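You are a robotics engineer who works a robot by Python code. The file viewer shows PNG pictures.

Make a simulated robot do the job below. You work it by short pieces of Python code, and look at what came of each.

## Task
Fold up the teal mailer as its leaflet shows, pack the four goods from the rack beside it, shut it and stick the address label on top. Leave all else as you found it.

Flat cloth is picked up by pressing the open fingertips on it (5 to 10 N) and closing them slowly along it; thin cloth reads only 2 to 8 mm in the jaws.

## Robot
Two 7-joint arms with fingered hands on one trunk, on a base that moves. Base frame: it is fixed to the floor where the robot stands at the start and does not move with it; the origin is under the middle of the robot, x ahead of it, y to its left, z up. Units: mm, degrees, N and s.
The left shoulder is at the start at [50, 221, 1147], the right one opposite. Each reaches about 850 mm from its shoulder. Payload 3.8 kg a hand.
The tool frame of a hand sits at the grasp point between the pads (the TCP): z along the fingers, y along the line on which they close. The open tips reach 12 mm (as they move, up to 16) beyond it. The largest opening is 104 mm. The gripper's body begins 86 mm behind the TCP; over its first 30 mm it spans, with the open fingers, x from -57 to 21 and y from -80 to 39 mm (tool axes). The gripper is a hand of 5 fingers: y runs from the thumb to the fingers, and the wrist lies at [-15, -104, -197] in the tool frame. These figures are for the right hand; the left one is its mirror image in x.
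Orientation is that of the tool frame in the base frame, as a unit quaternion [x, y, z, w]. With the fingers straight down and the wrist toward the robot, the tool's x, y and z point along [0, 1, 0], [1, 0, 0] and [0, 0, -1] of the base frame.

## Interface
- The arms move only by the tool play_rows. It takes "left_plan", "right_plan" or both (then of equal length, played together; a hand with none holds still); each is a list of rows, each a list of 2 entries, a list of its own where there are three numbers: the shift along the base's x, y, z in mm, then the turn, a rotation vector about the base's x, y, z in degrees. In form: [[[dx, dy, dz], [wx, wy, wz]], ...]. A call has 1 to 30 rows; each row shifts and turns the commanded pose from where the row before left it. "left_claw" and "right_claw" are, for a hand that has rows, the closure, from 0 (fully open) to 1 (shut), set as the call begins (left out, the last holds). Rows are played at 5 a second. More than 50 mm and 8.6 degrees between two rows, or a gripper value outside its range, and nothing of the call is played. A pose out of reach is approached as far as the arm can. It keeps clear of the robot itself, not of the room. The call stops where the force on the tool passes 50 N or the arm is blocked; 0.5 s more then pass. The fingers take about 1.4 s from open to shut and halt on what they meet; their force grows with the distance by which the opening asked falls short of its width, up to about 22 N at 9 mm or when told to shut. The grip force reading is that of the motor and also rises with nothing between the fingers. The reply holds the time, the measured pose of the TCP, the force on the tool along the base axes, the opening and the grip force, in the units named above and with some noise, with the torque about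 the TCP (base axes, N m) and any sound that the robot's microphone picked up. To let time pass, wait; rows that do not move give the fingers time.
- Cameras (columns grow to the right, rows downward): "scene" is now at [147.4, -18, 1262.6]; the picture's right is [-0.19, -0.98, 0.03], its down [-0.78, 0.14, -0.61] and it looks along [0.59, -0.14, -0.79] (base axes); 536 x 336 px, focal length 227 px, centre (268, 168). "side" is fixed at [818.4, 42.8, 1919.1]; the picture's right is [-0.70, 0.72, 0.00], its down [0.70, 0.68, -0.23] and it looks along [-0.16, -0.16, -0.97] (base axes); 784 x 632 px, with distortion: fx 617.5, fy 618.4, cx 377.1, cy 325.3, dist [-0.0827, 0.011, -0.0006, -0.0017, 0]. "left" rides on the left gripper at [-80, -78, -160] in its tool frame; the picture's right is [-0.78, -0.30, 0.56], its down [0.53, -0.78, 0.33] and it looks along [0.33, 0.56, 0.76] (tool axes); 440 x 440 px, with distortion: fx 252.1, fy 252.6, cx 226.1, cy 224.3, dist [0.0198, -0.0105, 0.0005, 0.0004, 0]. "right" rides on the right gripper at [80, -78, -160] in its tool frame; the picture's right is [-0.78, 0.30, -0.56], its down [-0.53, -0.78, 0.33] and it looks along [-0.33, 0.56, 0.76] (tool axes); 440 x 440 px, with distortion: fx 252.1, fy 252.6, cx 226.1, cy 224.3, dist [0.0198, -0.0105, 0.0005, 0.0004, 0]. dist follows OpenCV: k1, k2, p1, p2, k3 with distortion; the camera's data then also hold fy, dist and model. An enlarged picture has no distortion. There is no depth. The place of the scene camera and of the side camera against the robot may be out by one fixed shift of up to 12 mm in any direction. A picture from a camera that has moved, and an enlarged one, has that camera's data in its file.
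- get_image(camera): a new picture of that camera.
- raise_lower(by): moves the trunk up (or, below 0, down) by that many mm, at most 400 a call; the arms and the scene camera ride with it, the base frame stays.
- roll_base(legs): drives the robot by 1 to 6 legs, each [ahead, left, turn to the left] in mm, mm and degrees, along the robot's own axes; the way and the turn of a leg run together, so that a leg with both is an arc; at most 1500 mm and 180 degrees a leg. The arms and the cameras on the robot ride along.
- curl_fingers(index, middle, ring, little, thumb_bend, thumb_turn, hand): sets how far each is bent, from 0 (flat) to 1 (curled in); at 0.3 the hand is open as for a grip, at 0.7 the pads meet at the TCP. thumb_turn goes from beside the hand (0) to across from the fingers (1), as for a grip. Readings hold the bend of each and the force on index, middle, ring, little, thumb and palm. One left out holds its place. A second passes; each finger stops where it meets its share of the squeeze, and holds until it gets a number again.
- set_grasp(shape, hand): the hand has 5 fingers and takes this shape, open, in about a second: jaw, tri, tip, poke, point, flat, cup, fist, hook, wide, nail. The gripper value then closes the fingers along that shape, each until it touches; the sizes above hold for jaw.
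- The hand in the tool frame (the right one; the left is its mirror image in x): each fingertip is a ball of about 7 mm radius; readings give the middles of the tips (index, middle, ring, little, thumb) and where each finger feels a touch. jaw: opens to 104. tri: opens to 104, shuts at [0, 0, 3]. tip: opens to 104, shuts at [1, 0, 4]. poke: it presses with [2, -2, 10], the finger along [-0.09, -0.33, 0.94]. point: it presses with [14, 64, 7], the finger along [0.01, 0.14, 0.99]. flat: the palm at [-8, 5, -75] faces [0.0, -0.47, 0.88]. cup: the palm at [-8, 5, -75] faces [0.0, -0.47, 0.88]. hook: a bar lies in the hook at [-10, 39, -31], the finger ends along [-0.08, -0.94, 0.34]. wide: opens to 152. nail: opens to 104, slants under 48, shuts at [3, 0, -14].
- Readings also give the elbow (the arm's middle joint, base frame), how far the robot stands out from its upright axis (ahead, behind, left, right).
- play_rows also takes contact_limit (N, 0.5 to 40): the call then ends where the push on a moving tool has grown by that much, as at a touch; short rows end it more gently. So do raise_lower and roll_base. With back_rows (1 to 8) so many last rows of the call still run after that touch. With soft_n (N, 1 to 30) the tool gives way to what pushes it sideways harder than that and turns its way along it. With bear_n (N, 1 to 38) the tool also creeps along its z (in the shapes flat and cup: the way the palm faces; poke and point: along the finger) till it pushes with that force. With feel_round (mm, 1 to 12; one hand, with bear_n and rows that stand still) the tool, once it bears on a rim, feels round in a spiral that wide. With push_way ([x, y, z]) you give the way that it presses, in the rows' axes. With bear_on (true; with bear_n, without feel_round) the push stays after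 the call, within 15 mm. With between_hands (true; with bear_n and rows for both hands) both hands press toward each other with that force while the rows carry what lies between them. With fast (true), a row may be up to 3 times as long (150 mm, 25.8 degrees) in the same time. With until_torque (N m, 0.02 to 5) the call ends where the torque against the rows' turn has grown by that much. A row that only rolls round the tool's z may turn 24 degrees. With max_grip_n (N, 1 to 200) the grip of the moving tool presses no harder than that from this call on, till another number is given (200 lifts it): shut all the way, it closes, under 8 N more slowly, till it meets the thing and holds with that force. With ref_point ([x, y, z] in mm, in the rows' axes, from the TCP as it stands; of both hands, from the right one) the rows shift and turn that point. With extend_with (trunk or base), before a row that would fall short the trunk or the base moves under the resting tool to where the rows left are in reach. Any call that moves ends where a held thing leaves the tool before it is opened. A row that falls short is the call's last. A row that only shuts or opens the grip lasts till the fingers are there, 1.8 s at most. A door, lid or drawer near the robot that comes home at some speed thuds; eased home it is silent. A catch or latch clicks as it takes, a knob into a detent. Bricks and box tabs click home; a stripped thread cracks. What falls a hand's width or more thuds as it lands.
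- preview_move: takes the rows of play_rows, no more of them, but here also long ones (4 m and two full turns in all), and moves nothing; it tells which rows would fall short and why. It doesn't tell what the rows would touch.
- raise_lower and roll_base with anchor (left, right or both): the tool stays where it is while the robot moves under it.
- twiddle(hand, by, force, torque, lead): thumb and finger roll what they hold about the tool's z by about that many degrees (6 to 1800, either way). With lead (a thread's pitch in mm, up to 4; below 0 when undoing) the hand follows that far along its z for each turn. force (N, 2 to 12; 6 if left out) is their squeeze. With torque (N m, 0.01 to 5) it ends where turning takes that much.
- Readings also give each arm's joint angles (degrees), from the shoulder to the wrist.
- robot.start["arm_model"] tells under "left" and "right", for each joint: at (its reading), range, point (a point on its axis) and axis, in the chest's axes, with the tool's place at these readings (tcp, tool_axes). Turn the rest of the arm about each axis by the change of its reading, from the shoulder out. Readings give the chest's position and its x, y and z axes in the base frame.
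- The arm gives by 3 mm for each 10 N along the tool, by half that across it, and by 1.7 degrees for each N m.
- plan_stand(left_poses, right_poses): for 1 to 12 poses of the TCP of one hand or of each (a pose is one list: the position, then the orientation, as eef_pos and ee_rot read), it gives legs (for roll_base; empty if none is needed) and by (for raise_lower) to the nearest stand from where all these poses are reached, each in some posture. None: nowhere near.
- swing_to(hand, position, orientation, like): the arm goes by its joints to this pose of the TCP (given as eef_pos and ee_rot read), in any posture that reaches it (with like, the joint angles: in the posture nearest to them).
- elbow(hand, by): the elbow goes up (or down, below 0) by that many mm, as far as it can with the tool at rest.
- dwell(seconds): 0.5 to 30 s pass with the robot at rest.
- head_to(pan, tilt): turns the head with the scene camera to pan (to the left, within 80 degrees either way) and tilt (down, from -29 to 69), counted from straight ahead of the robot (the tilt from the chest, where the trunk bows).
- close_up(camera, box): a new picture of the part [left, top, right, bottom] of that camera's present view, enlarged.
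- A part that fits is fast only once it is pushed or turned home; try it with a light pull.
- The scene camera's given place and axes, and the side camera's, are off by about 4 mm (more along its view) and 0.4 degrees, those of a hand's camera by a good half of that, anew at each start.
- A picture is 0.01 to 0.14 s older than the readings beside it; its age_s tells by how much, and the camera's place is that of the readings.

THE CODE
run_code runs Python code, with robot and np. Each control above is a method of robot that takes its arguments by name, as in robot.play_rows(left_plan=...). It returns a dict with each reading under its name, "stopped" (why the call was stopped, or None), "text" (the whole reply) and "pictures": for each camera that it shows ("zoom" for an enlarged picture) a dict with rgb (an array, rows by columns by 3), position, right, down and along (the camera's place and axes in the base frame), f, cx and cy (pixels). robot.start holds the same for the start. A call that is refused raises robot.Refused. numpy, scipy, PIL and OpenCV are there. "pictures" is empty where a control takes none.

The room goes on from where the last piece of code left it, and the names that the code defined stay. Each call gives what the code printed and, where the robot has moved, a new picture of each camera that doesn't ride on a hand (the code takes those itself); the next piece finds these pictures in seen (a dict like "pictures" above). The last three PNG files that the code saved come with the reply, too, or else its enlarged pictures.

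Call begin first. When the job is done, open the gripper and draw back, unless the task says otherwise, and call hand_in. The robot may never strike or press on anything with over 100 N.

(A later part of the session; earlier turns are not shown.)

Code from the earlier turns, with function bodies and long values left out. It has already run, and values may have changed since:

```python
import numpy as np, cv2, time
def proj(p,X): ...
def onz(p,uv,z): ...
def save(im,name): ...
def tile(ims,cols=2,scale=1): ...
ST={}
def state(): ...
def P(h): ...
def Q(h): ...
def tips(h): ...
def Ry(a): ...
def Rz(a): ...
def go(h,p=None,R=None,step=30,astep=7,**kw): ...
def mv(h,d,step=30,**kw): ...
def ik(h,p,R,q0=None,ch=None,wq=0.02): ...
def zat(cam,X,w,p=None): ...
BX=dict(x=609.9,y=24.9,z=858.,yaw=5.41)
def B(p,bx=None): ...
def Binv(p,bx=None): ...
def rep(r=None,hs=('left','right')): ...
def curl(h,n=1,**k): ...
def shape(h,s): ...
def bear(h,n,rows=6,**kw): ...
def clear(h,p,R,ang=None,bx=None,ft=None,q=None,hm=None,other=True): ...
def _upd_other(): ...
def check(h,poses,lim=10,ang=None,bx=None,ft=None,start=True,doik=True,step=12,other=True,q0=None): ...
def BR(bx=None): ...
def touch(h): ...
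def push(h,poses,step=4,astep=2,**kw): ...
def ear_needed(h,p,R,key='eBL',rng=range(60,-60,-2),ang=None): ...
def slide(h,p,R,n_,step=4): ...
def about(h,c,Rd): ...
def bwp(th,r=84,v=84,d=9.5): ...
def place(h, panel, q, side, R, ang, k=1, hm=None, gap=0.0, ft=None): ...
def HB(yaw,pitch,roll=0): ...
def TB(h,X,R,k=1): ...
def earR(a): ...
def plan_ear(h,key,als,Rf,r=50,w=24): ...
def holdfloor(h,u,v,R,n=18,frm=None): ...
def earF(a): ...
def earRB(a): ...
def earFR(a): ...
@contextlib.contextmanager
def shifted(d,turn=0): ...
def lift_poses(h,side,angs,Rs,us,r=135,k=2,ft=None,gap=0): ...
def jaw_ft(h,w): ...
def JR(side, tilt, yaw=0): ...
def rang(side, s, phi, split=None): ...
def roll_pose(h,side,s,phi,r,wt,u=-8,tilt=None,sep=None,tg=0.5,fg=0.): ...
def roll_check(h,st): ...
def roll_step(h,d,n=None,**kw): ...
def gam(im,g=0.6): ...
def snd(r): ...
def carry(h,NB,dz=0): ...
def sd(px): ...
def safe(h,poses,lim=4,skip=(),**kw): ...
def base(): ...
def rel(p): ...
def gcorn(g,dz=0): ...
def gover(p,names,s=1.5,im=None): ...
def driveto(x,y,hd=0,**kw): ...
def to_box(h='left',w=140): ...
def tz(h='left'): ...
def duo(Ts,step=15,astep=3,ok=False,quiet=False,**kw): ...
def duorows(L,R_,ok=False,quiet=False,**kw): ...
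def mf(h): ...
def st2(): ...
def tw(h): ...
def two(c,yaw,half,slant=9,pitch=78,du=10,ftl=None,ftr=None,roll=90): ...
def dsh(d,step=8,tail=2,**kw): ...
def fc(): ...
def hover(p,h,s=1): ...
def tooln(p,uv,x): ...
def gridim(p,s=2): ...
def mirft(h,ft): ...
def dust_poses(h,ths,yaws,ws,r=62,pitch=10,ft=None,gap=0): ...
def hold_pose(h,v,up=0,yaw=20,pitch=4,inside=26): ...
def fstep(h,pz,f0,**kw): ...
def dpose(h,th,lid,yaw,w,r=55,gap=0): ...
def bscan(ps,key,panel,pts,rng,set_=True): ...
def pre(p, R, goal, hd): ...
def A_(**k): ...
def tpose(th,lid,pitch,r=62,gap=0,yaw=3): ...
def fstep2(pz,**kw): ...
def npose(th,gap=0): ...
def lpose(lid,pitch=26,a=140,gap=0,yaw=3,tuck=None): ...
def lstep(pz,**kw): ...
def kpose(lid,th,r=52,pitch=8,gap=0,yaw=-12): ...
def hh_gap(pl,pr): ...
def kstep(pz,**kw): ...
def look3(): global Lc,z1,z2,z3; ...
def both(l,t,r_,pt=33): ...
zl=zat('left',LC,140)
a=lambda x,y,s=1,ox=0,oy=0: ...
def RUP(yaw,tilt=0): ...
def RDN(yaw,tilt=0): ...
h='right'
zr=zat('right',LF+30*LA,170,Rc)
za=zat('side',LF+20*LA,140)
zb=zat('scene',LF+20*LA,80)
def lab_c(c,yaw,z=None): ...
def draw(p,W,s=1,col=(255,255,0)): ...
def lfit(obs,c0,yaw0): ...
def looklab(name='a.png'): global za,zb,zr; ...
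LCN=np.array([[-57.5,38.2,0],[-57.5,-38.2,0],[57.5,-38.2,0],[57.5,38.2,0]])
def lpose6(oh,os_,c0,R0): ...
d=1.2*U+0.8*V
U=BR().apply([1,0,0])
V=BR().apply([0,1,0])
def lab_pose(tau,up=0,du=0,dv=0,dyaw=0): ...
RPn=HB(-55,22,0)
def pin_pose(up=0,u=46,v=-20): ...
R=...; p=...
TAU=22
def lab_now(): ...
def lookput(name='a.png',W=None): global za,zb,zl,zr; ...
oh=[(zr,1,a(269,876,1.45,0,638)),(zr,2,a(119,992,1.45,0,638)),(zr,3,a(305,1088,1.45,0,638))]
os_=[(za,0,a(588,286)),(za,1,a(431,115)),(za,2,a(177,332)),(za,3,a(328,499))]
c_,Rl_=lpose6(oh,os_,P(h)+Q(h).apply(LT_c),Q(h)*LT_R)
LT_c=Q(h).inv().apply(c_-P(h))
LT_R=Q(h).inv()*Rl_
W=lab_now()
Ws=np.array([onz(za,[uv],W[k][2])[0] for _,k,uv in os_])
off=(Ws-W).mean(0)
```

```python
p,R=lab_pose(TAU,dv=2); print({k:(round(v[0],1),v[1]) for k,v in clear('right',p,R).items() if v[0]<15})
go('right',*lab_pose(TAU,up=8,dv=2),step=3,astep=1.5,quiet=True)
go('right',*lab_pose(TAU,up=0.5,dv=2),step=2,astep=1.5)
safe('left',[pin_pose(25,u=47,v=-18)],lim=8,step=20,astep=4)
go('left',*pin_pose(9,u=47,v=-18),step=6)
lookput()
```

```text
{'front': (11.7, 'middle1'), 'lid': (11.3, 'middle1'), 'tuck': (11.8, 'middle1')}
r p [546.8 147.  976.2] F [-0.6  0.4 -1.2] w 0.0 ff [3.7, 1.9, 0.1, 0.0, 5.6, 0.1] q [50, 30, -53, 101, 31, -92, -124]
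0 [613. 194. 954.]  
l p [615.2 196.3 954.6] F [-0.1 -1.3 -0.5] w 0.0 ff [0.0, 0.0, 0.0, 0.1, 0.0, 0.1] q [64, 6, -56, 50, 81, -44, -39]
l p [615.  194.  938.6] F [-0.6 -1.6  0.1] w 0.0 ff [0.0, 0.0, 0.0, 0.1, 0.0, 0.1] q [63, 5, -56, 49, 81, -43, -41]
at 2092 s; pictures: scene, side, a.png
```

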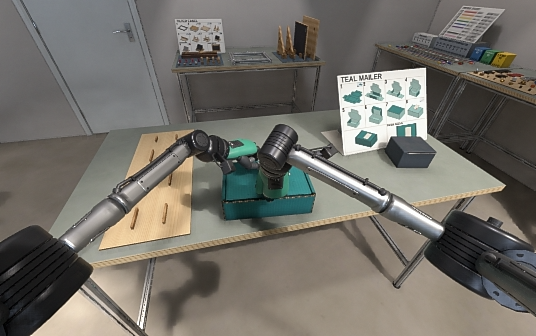

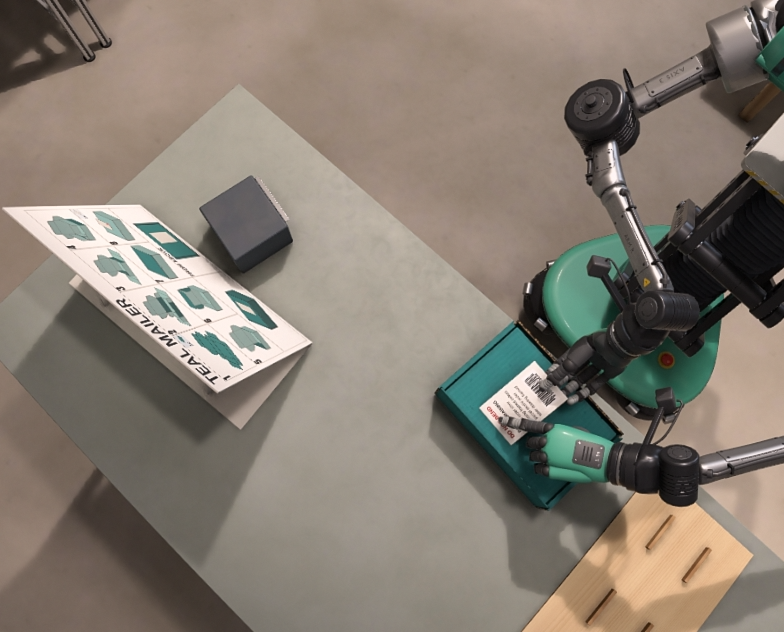

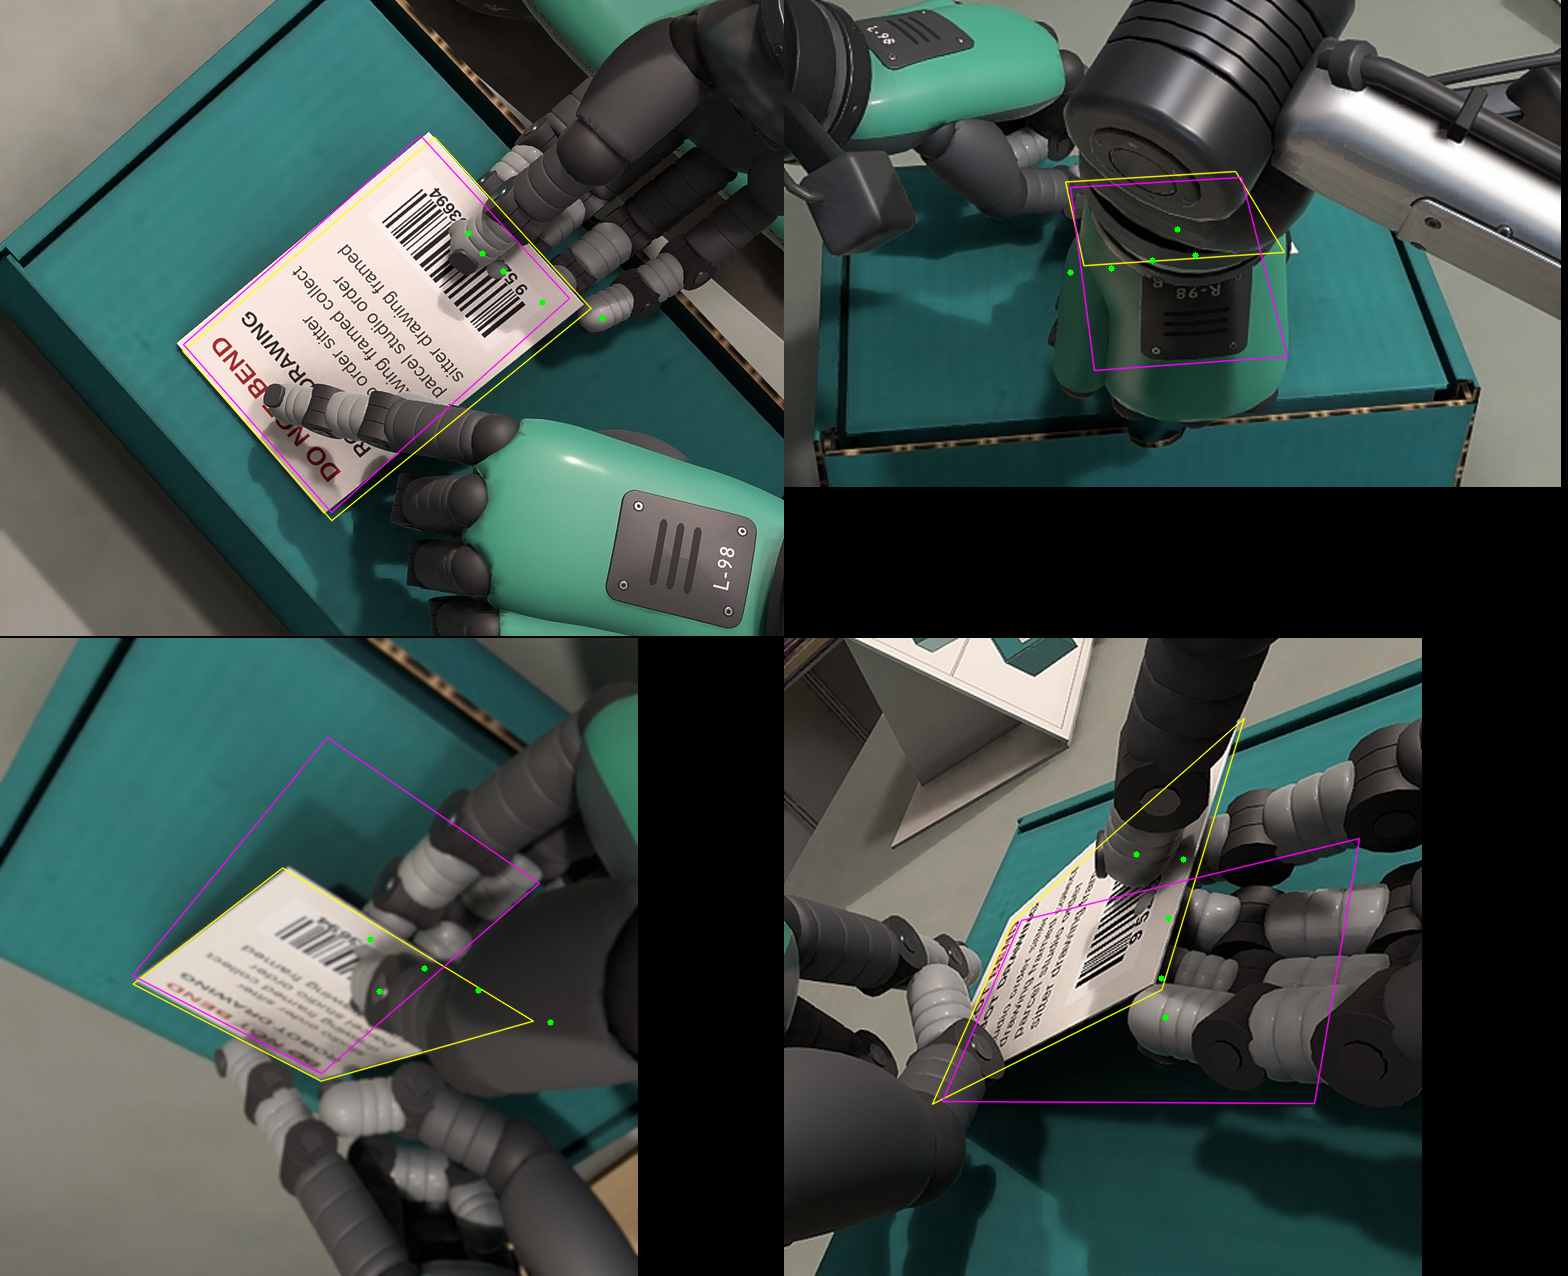

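```python
mv('right',-1.0*U+[0,0,-1.2],step=1,quiet=True)
for up in (5,3.5,2,0.5,-1,-2.5):
    go('left',*pin_pose(up,u=48,v=-18),step=2,quiet=True,ok=True)
    print(up,Binv(tips('left')[0]).round(1),ST['left_finger forces'],ST['right_finger forces'])
    if ST['left_finger forces'][0]>0.8: break
print(touch('left'))
lookput()
```

```text
5 [ 45.1 -19.1  98.4] [0.0, 0.0, 0.1, 0.0, 0.1, 0.1] [3.7, 1.8, 0.0, 0.0, 5.5, 0.1]
3.5 [ 49.5 -18.5  97. ] [0.1, 0.0, 0.0, 0.0, 0.0, 0.0] [3.7, 1.9, 0.0, 0.1, 5.5, 0.1]
2 [ 46.7 -17.8  95.2] [0.1, 0.0, 0.0, 0.0, 0.0, 0.1] [3.7, 2.2, 0.0, 0.0, 5.8, 0.0]
0.5 [ 48. -18.  93.] [0.1, 0.1, 0.1, 0.1, 0.1, 0.0] [3.7, 2.2, 0.0, 0.1, 5.8, 0.0]
-1 [ 48.1 -17.9  92.6] [0.2, 0.0, 0.0, 0.0, 0.2, 0.0] [3.6, 2.2, 0.0, 0.0, 5.7, 0.0]
-2.5 [ 50.4 -19.5  97.5] [0.0, 0.0, 0.0, 0.1, 1.3, 0.1] [3.5, 2.4, 0.2, 0.0, 5.5, 0.0]
{'th': [14.0, 19.0, 102.0]}
at 2097 s; pictures: scene, side, a.png
```

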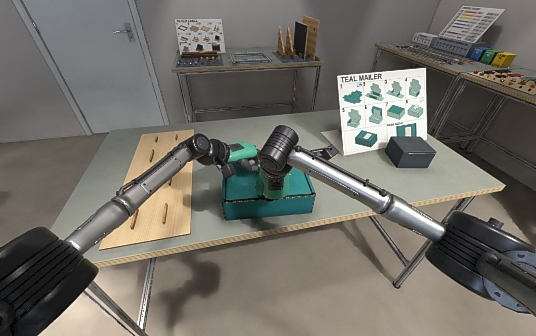

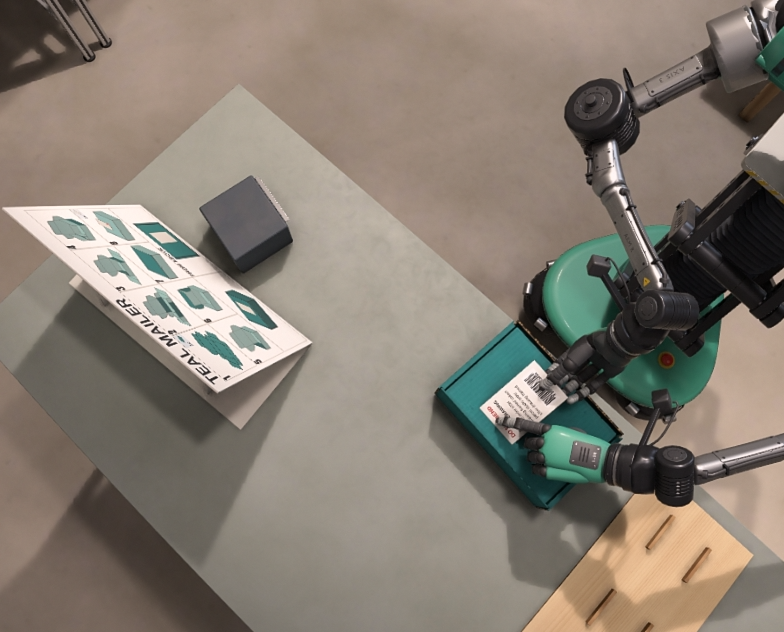

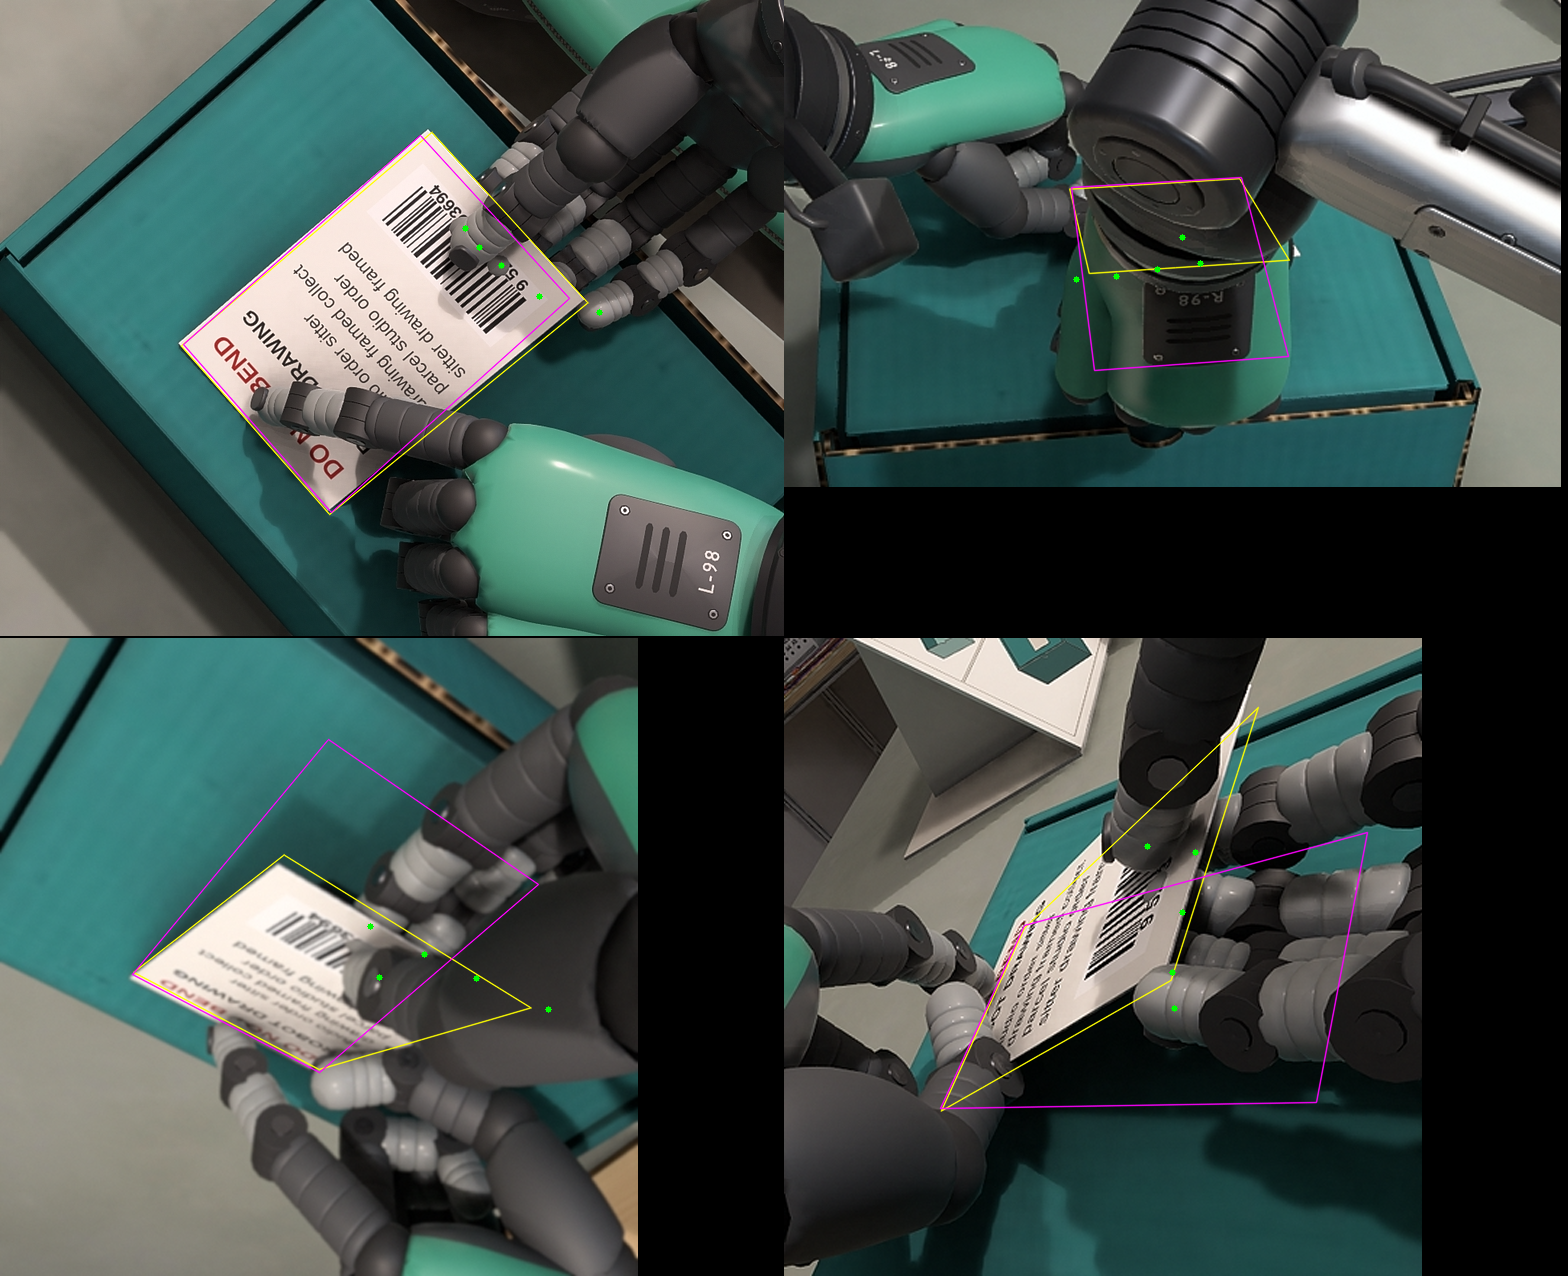

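```python
mv('left',[0,0,8],step=4,quiet=True); print(ST['left_fingertips'])
RPn=HB(-62,36,0)
p,R=pin_pose(8,u=48,v=-18)
check('left',[(p,R)],lim=20); print(Binv(p+R.apply(ST['left_fingertips'])).round(1).tolist())
go('left',p,R,step=8,astep=3)
print(Binv(tips('left')).round(1).tolist())
for k in range(9):
    mv('left',[0,0,-1.5],step=2,quiet=True,ok=True)
    print(k,Binv(tips('left')[0]).round(1),ST['left_finger forces'],ST['right_finger forces'])
    if max(ST['left_finger forces'])>0.7: break
print(touch('left'))
lookput()
```

```text
[[-12.8, 62.7, -0.2], [9.8, -7.0, -56.3], [24.9, -11.0, -62.7], [37.8, -9.6, -66.7], [-18.0, 30.7, -26.2]]
0 [618. 201. 948.] q [79, -12, -58, 13, 87, -57, -57] err 1 marg 11 lid:index_tip 11
[[48.0, -18.0, 101.3], [33.3, 57.8, 151.8], [44.5, 68.9, 157.8], [56.4, 74.0, 161.9], [27.5, 9.5, 124.7]]
l p [617.5 202.7 949.5] F [-0.7  0.  -0.1] w 0.1 ff [0.1, 0.1, 0.0, 0.0, 0.1, 0.0] q [79, -13, -57, 11, 87, -57, -58]
[[47.4, -16.4, 102.6], [32.6, 59.4, 153.1], [43.8, 70.5, 159.1], [55.7, 75.6, 163.2], [26.9, 11.1, 126.0]]
0 [ 45.5 -17.3  98.9] [0.1, 0.1, 0.0, 0.1, 0.1, 0.1] [3.9, 2.1, 0.0, 0.1, 5.9, 0.1]
1 [ 45.8 -17.2  98.4] [0.1, 0.0, 0.1, 0.1, 0.0, 0.0] [3.7, 2.1, 0.0, 0.1, 5.8, 0.0]
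2 [ 46.4 -16.2  97. ] [0.0, 0.0, 0.0, 0.0, 0.0, 0.0] [3.8, 2.0, 0.0, 0.0, 5.9, 0.1]
3 [ 46.4 -16.3  97. ] [0.0, 0.0, 0.0, 0.0, 0.0, 0.0] [3.7, 2.1, 0.1, 0.1, 5.8, 0.0]
4 [ 45.6 -16.2  95.8] [0.2, 0.0, 0.0, 0.0, 0.0, 0.0] [3.7, 2.2, 0.0, 0.1, 5.9, 0.1]
5 [ 45.3 -16.9  94.8] [0.3, 0.1, 0.1, 0.0, 0.0, 0.0] [3.8, 2.2, 0.1, 0.0, 5.9, 0.0]
6 [ 45.5 -17.8  94.4] [2.0, 0.1, 0.1, 0.0, 0.0, 0.0] [3.8, 2.2, 0.0, 0.1, 5.9, 0.1]
{'ix': [43.0, -19.0, 89.0]}
at 2104 s; pictures: scene, side, a.png
```

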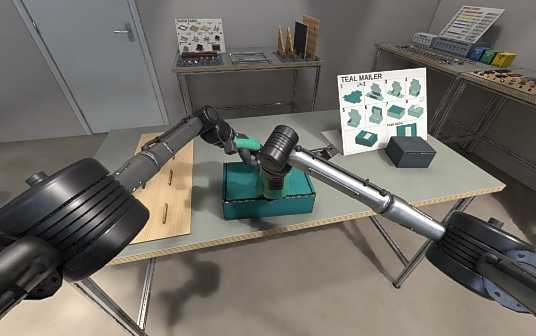

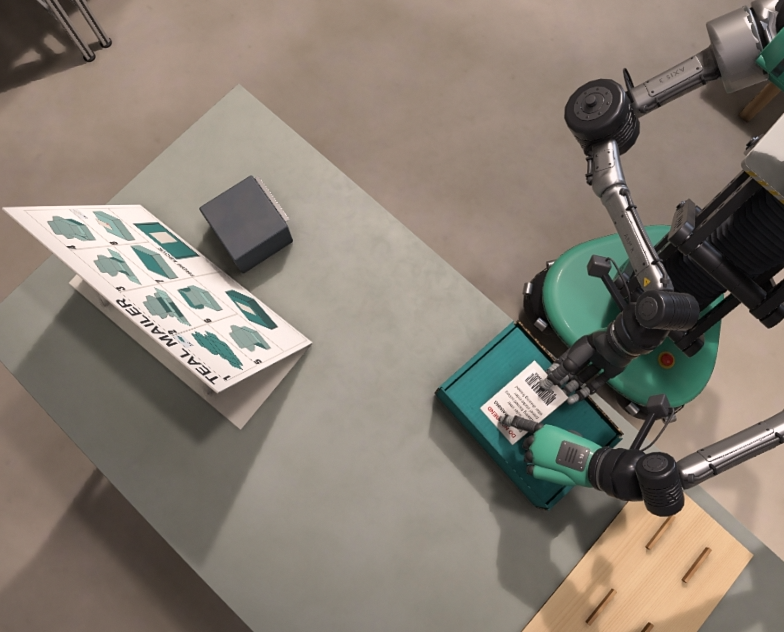

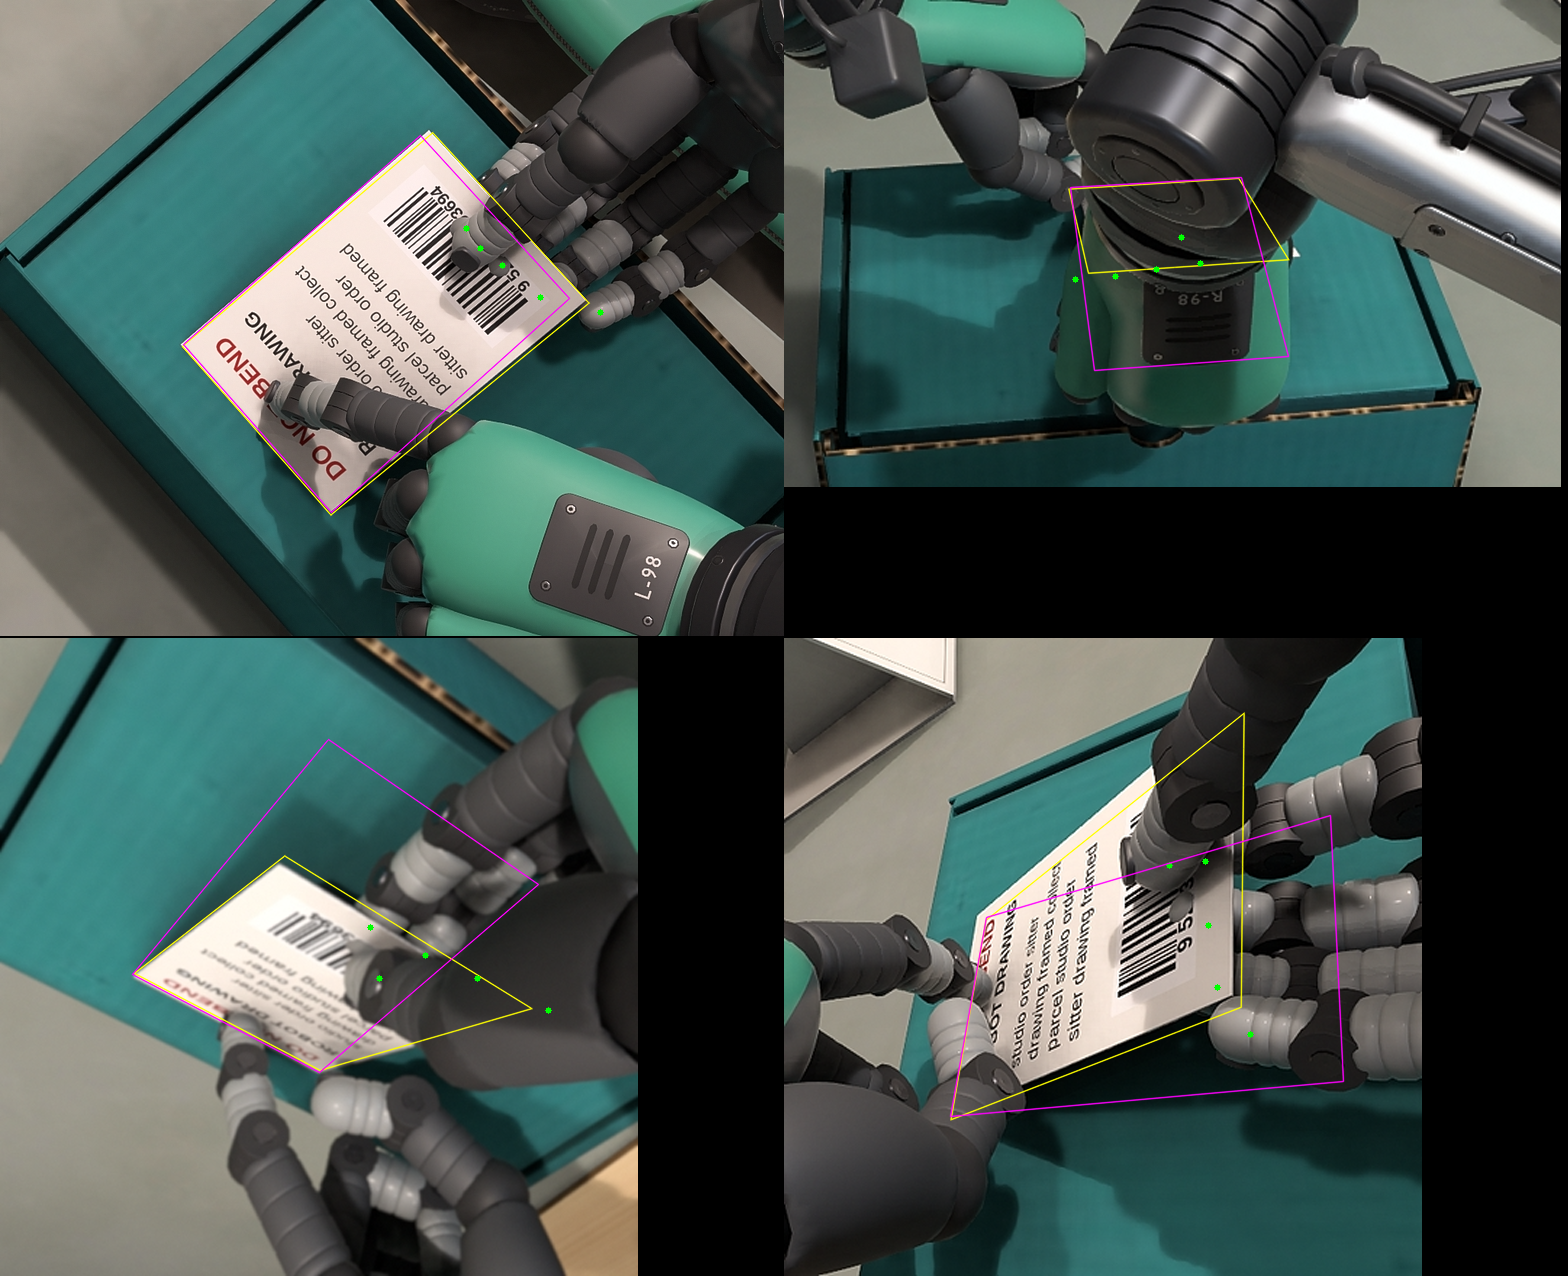

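```python
r=curl('right',thumb_bend=0.5); rep(r,('right',)); print(ST['right_fingertips'],ST['left_finger forces'])
r=mv('right',-6*U+[0,0,-3],step=1.5,ok=True); print(ST['left_finger forces'])
W0=lab_now()
lookput(W=B(LCN+[1,-20,82]))
```

```text
r p [545.2 145.6 973.7] F [ 0.5 -0.8 -0.6] w 17.5 ff [0.2, 0.3, 0.0, 0.1, 0.1, 0.1] q [50, 31, -53, 102, 31, -92, -124]
[[5.9, 5.6, 4.3], [-10.9, 6.4, 3.0], [-27.0, 7.3, 0.6], [-42.8, 4.0, -11.7], [-1.8, -26.0, 3.7]] [2.4, 0.0, 0.1, 0.1, 0.1, 0.0]
r p [539.1 147.  969.8] F [ 0.4 -0.5 -0.4] w 26.0 ff [0.3, 0.1, 0.1, 0.0, 0.1, 0.0] q [49, 31, -54, 103, 31, -92, -123]
[1.6, 0.0, 0.0, 0.1, 0.0, 0.1]
at 2107 s; pictures: scene, side, a.png
```

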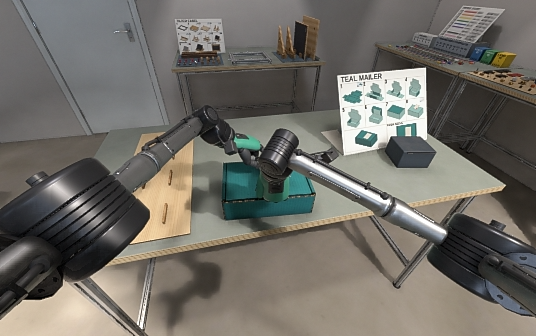

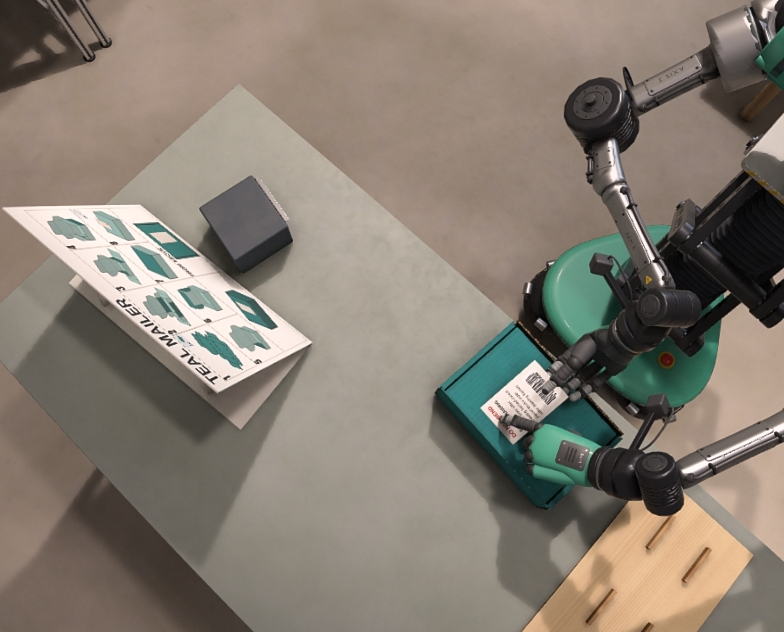

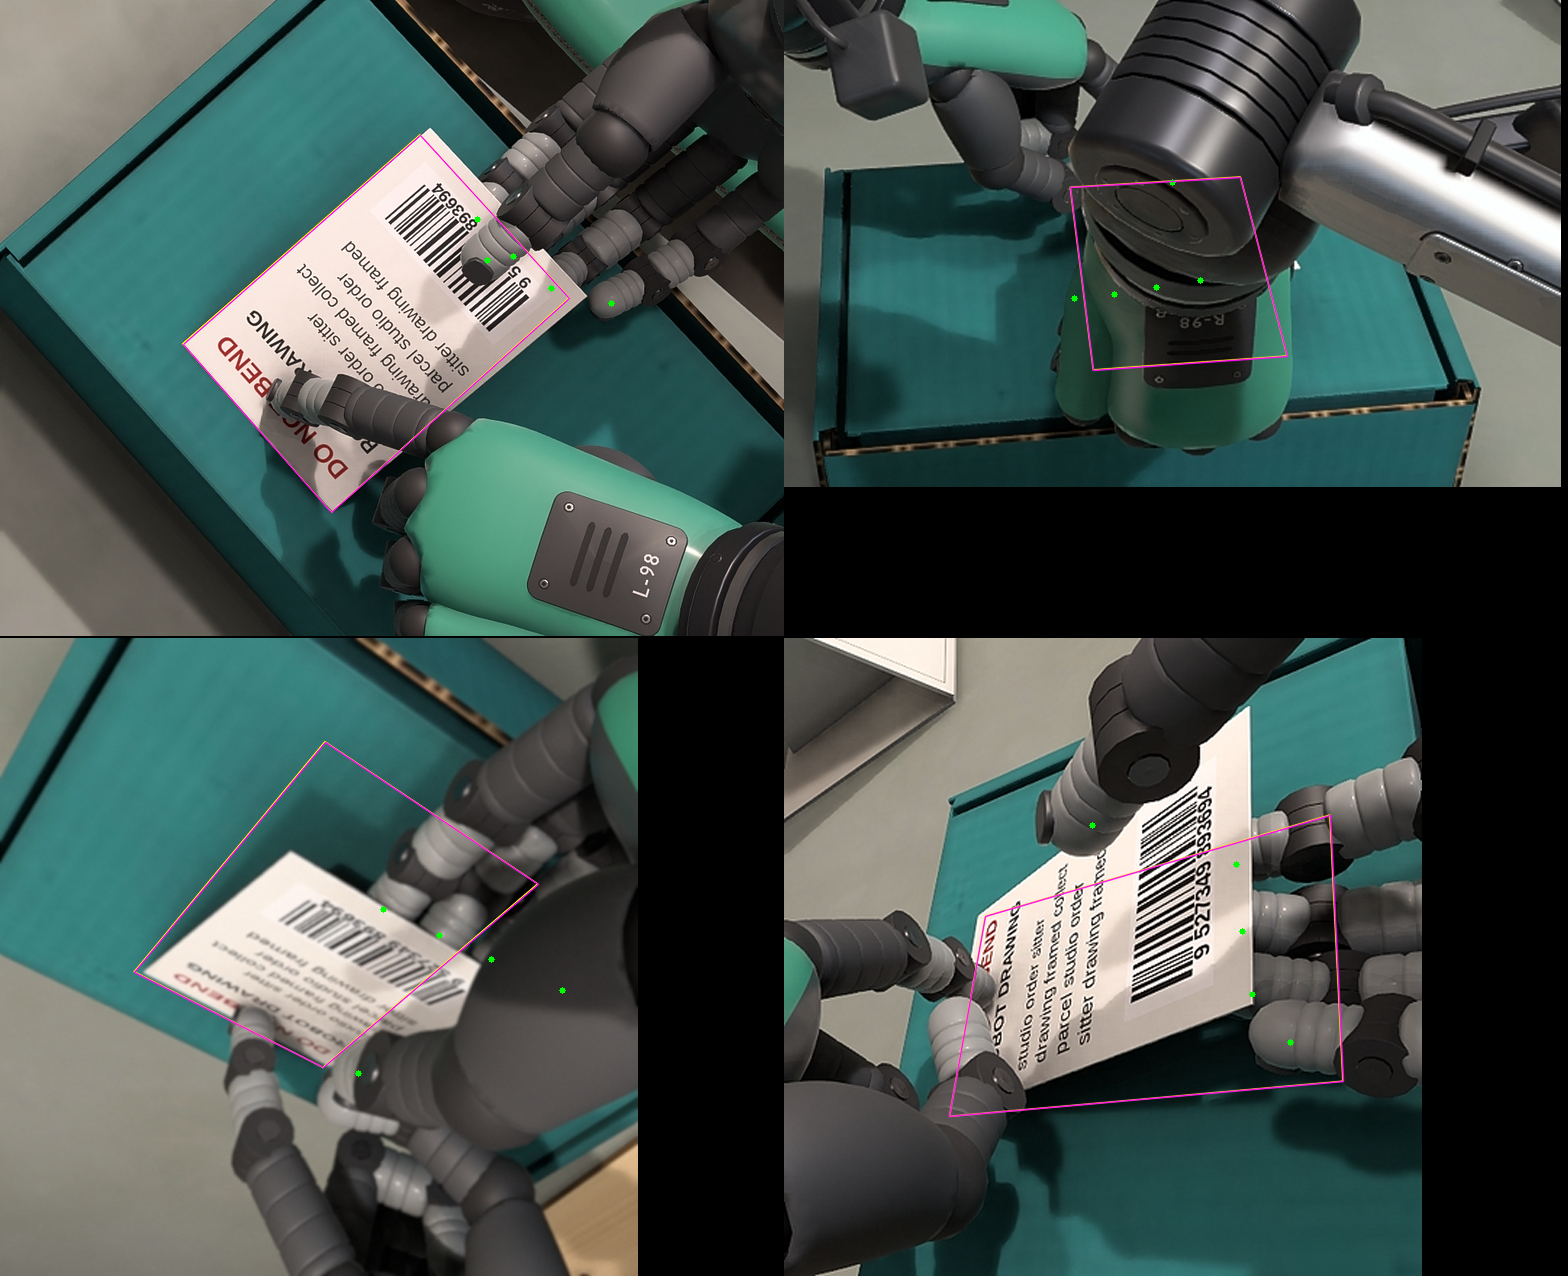

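```python
Lr=[[[0,0,-0.25],[0,0,0]]]*8; Rr=[[(-1.3*U+[0,0,-0.45]).tolist(),[0,0,0]]]*8
r=duorows(Lr,Rr,ok=True,quiet=True); print(ST['left_finger forces'],ST['right_finger forces'],Binv(tips('right'))[:3].round().tolist())
Lr=[[[0,0,-0.25],[0,0,0]]]*8; Rr=[[(-2.0*U).tolist(),[0,0,0]]]*8
r=duorows(Lr,Rr,ok=True,quiet=True); print(ST['left_finger forces'],ST['right_finger forces'],Binv(tips('left'))[0])
mv('right',-25*U+[0,0,25],step=8,quiet=True,ok=True)
lookput(W=B(LCN+[1,-20,82]))
```

```text
[1.9, 0.0, 0.0, 0.1, 0.0, 0.1] [0.0, 0.1, 0.1, 0.0, 0.0, 0.0] [[-53.0, -25.0, 109.0], [-54.0, -8.0, 108.0], [-56.0, 9.0, 108.0]]
[0.5, 0.1, 0.0, 0.1, 0.1, 0.0] [0.0, 0.0, 0.0, 0.0, 0.0, 0.0] [ 44.5 -18.2  87.6]
at 2113 s; pictures: scene, side, a.png
```

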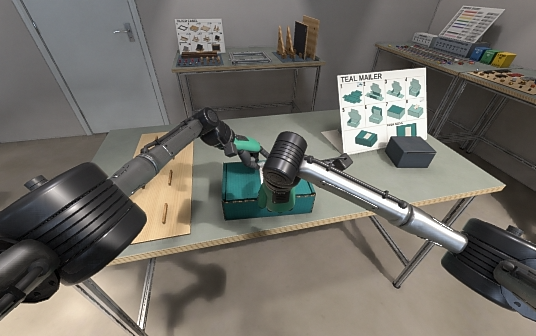

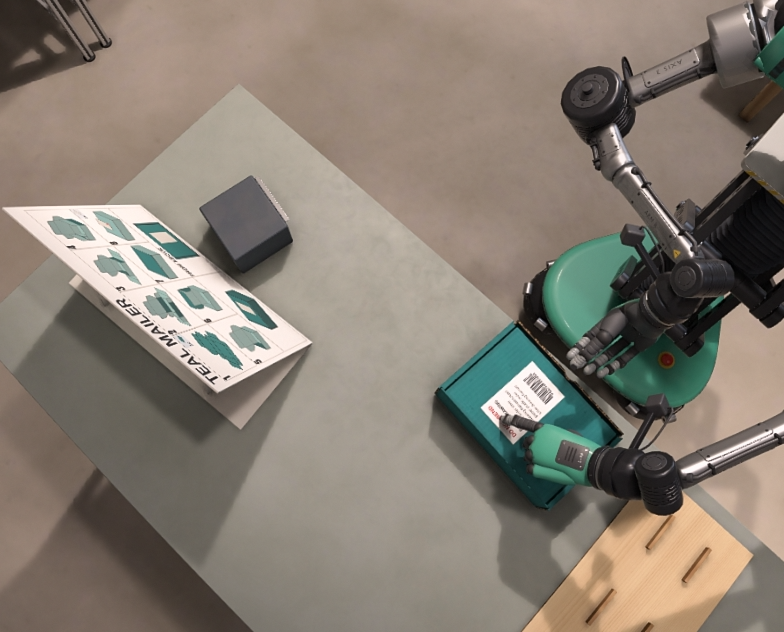

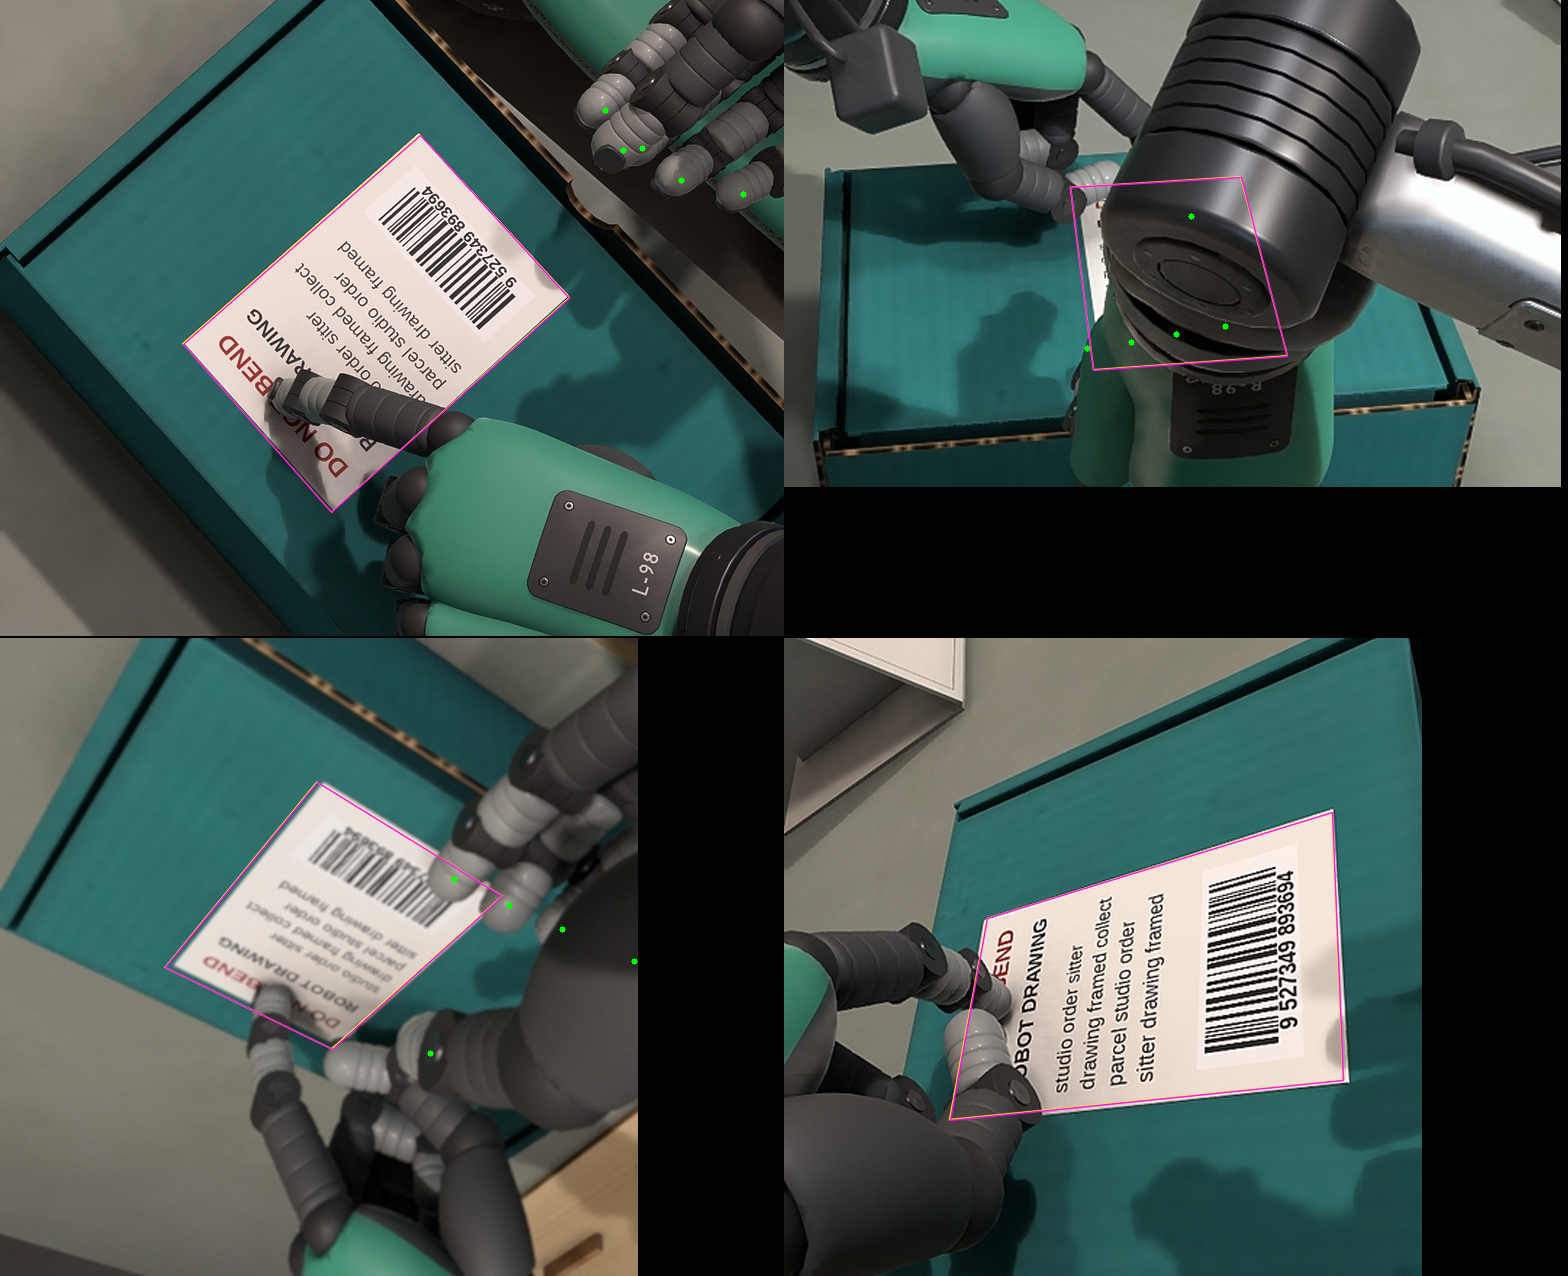

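```python
import inspect
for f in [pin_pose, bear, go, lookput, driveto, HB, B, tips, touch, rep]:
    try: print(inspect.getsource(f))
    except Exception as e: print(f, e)
state()
print(P('left'), Q('left'), Binv(P('left')))
print(BX)
```

```text
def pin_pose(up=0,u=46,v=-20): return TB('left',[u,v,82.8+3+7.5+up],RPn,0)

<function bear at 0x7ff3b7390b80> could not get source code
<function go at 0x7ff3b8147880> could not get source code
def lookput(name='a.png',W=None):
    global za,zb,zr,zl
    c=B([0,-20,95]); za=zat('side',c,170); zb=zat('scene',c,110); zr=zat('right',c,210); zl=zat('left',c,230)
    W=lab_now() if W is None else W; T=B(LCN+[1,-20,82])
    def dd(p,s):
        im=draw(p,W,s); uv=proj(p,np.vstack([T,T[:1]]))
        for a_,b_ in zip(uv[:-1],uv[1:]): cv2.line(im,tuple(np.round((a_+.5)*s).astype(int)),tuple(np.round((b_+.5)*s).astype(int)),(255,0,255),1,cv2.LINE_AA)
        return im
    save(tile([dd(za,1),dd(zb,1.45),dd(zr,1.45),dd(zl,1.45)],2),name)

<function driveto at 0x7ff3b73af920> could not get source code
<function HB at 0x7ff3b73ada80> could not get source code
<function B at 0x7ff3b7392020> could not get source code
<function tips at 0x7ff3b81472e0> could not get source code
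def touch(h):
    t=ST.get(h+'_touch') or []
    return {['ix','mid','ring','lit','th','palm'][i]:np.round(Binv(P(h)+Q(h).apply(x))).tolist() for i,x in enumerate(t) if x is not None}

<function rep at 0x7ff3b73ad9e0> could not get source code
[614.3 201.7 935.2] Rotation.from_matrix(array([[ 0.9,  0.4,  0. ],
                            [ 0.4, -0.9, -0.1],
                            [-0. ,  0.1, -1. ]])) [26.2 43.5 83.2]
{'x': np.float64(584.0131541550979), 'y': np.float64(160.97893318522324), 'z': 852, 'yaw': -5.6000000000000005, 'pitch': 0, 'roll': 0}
at 2113 s; pictures: scene, side
```

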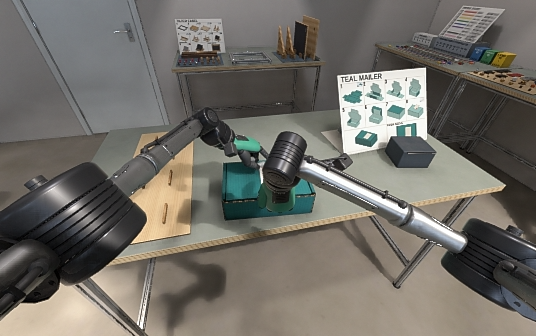

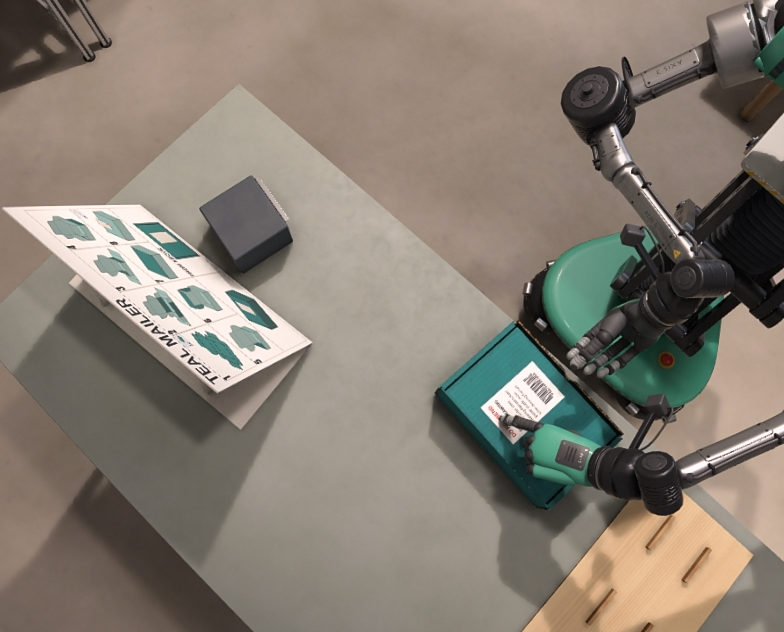

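```python
print(ST.keys())
print(mf('left'), touch('left'))
z=robot.close_up(camera='scene', box=[335,60,445,160])
save(z['pictures']['zoom']['rgb'],'leaf.png')
lookput(W=B(LCN+[1,-20,82]))
```

```text
dict_keys(['stopped', 'time_s', 'left_eef_pos', 'left_ee_rot', 'left_wrist_force', 'left_mean force', 'left_moment', 'left_grip_width', 'left_gripper_force', 'left_shape', 'left_bend', 'left_finger forces', 'left_fingertips', 'left_joint angles', 'left_elbow', 'right_eef_pos', 'right_ee_rot', 'right_wrist_force', 'right_mean force', 'right_moment', 'right_grip_width', 'right_gripper_force', 'right_shape', 'right_bend', 'right_finger forces', 'right_fingertips', 'right_joint angles', 'right_elbow', 'trunk travel left (down, up)', 'robot x, y, heading', 'stands out', 'chest position', 'chest axes', 'head pan, tilt', "left joints allow a turn about the tool's z of", "right joints allow a turn about the tool's z of", 'right hand out of reach, approached as far as the arm can', 'right_touch', 'stopped in row 13 (right hand)', 'right_still pressing with', 'left_touch', 'stopped in row 15 (right hand)', 'stopped in row 20 (right hand)', 'stopped in row 10 (left hand)', 'stopped in row 5 (left hand)', 'stopped in row 7 (right hand)', 'stopped in row 4 (left hand)', 'stopped in row 8 (right hand)', 'left hand out of reach, approached as far as the arm can', 'stopped in row 6 (left hand)', 'left_still pressing with', 'stopped in row 6 (right hand)', 'stopped in row 8 (left hand)', 'heard', 'stopped in row 11 (left hand)', 'stopped in row 9 (left hand)', 'stopped in row 9 (right hand)'])
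[-0.1  0.   0.6] {'ix': [43.0, -18.0, 82.0]}
at 2113 s; pictures: leaf.png, a.png
```

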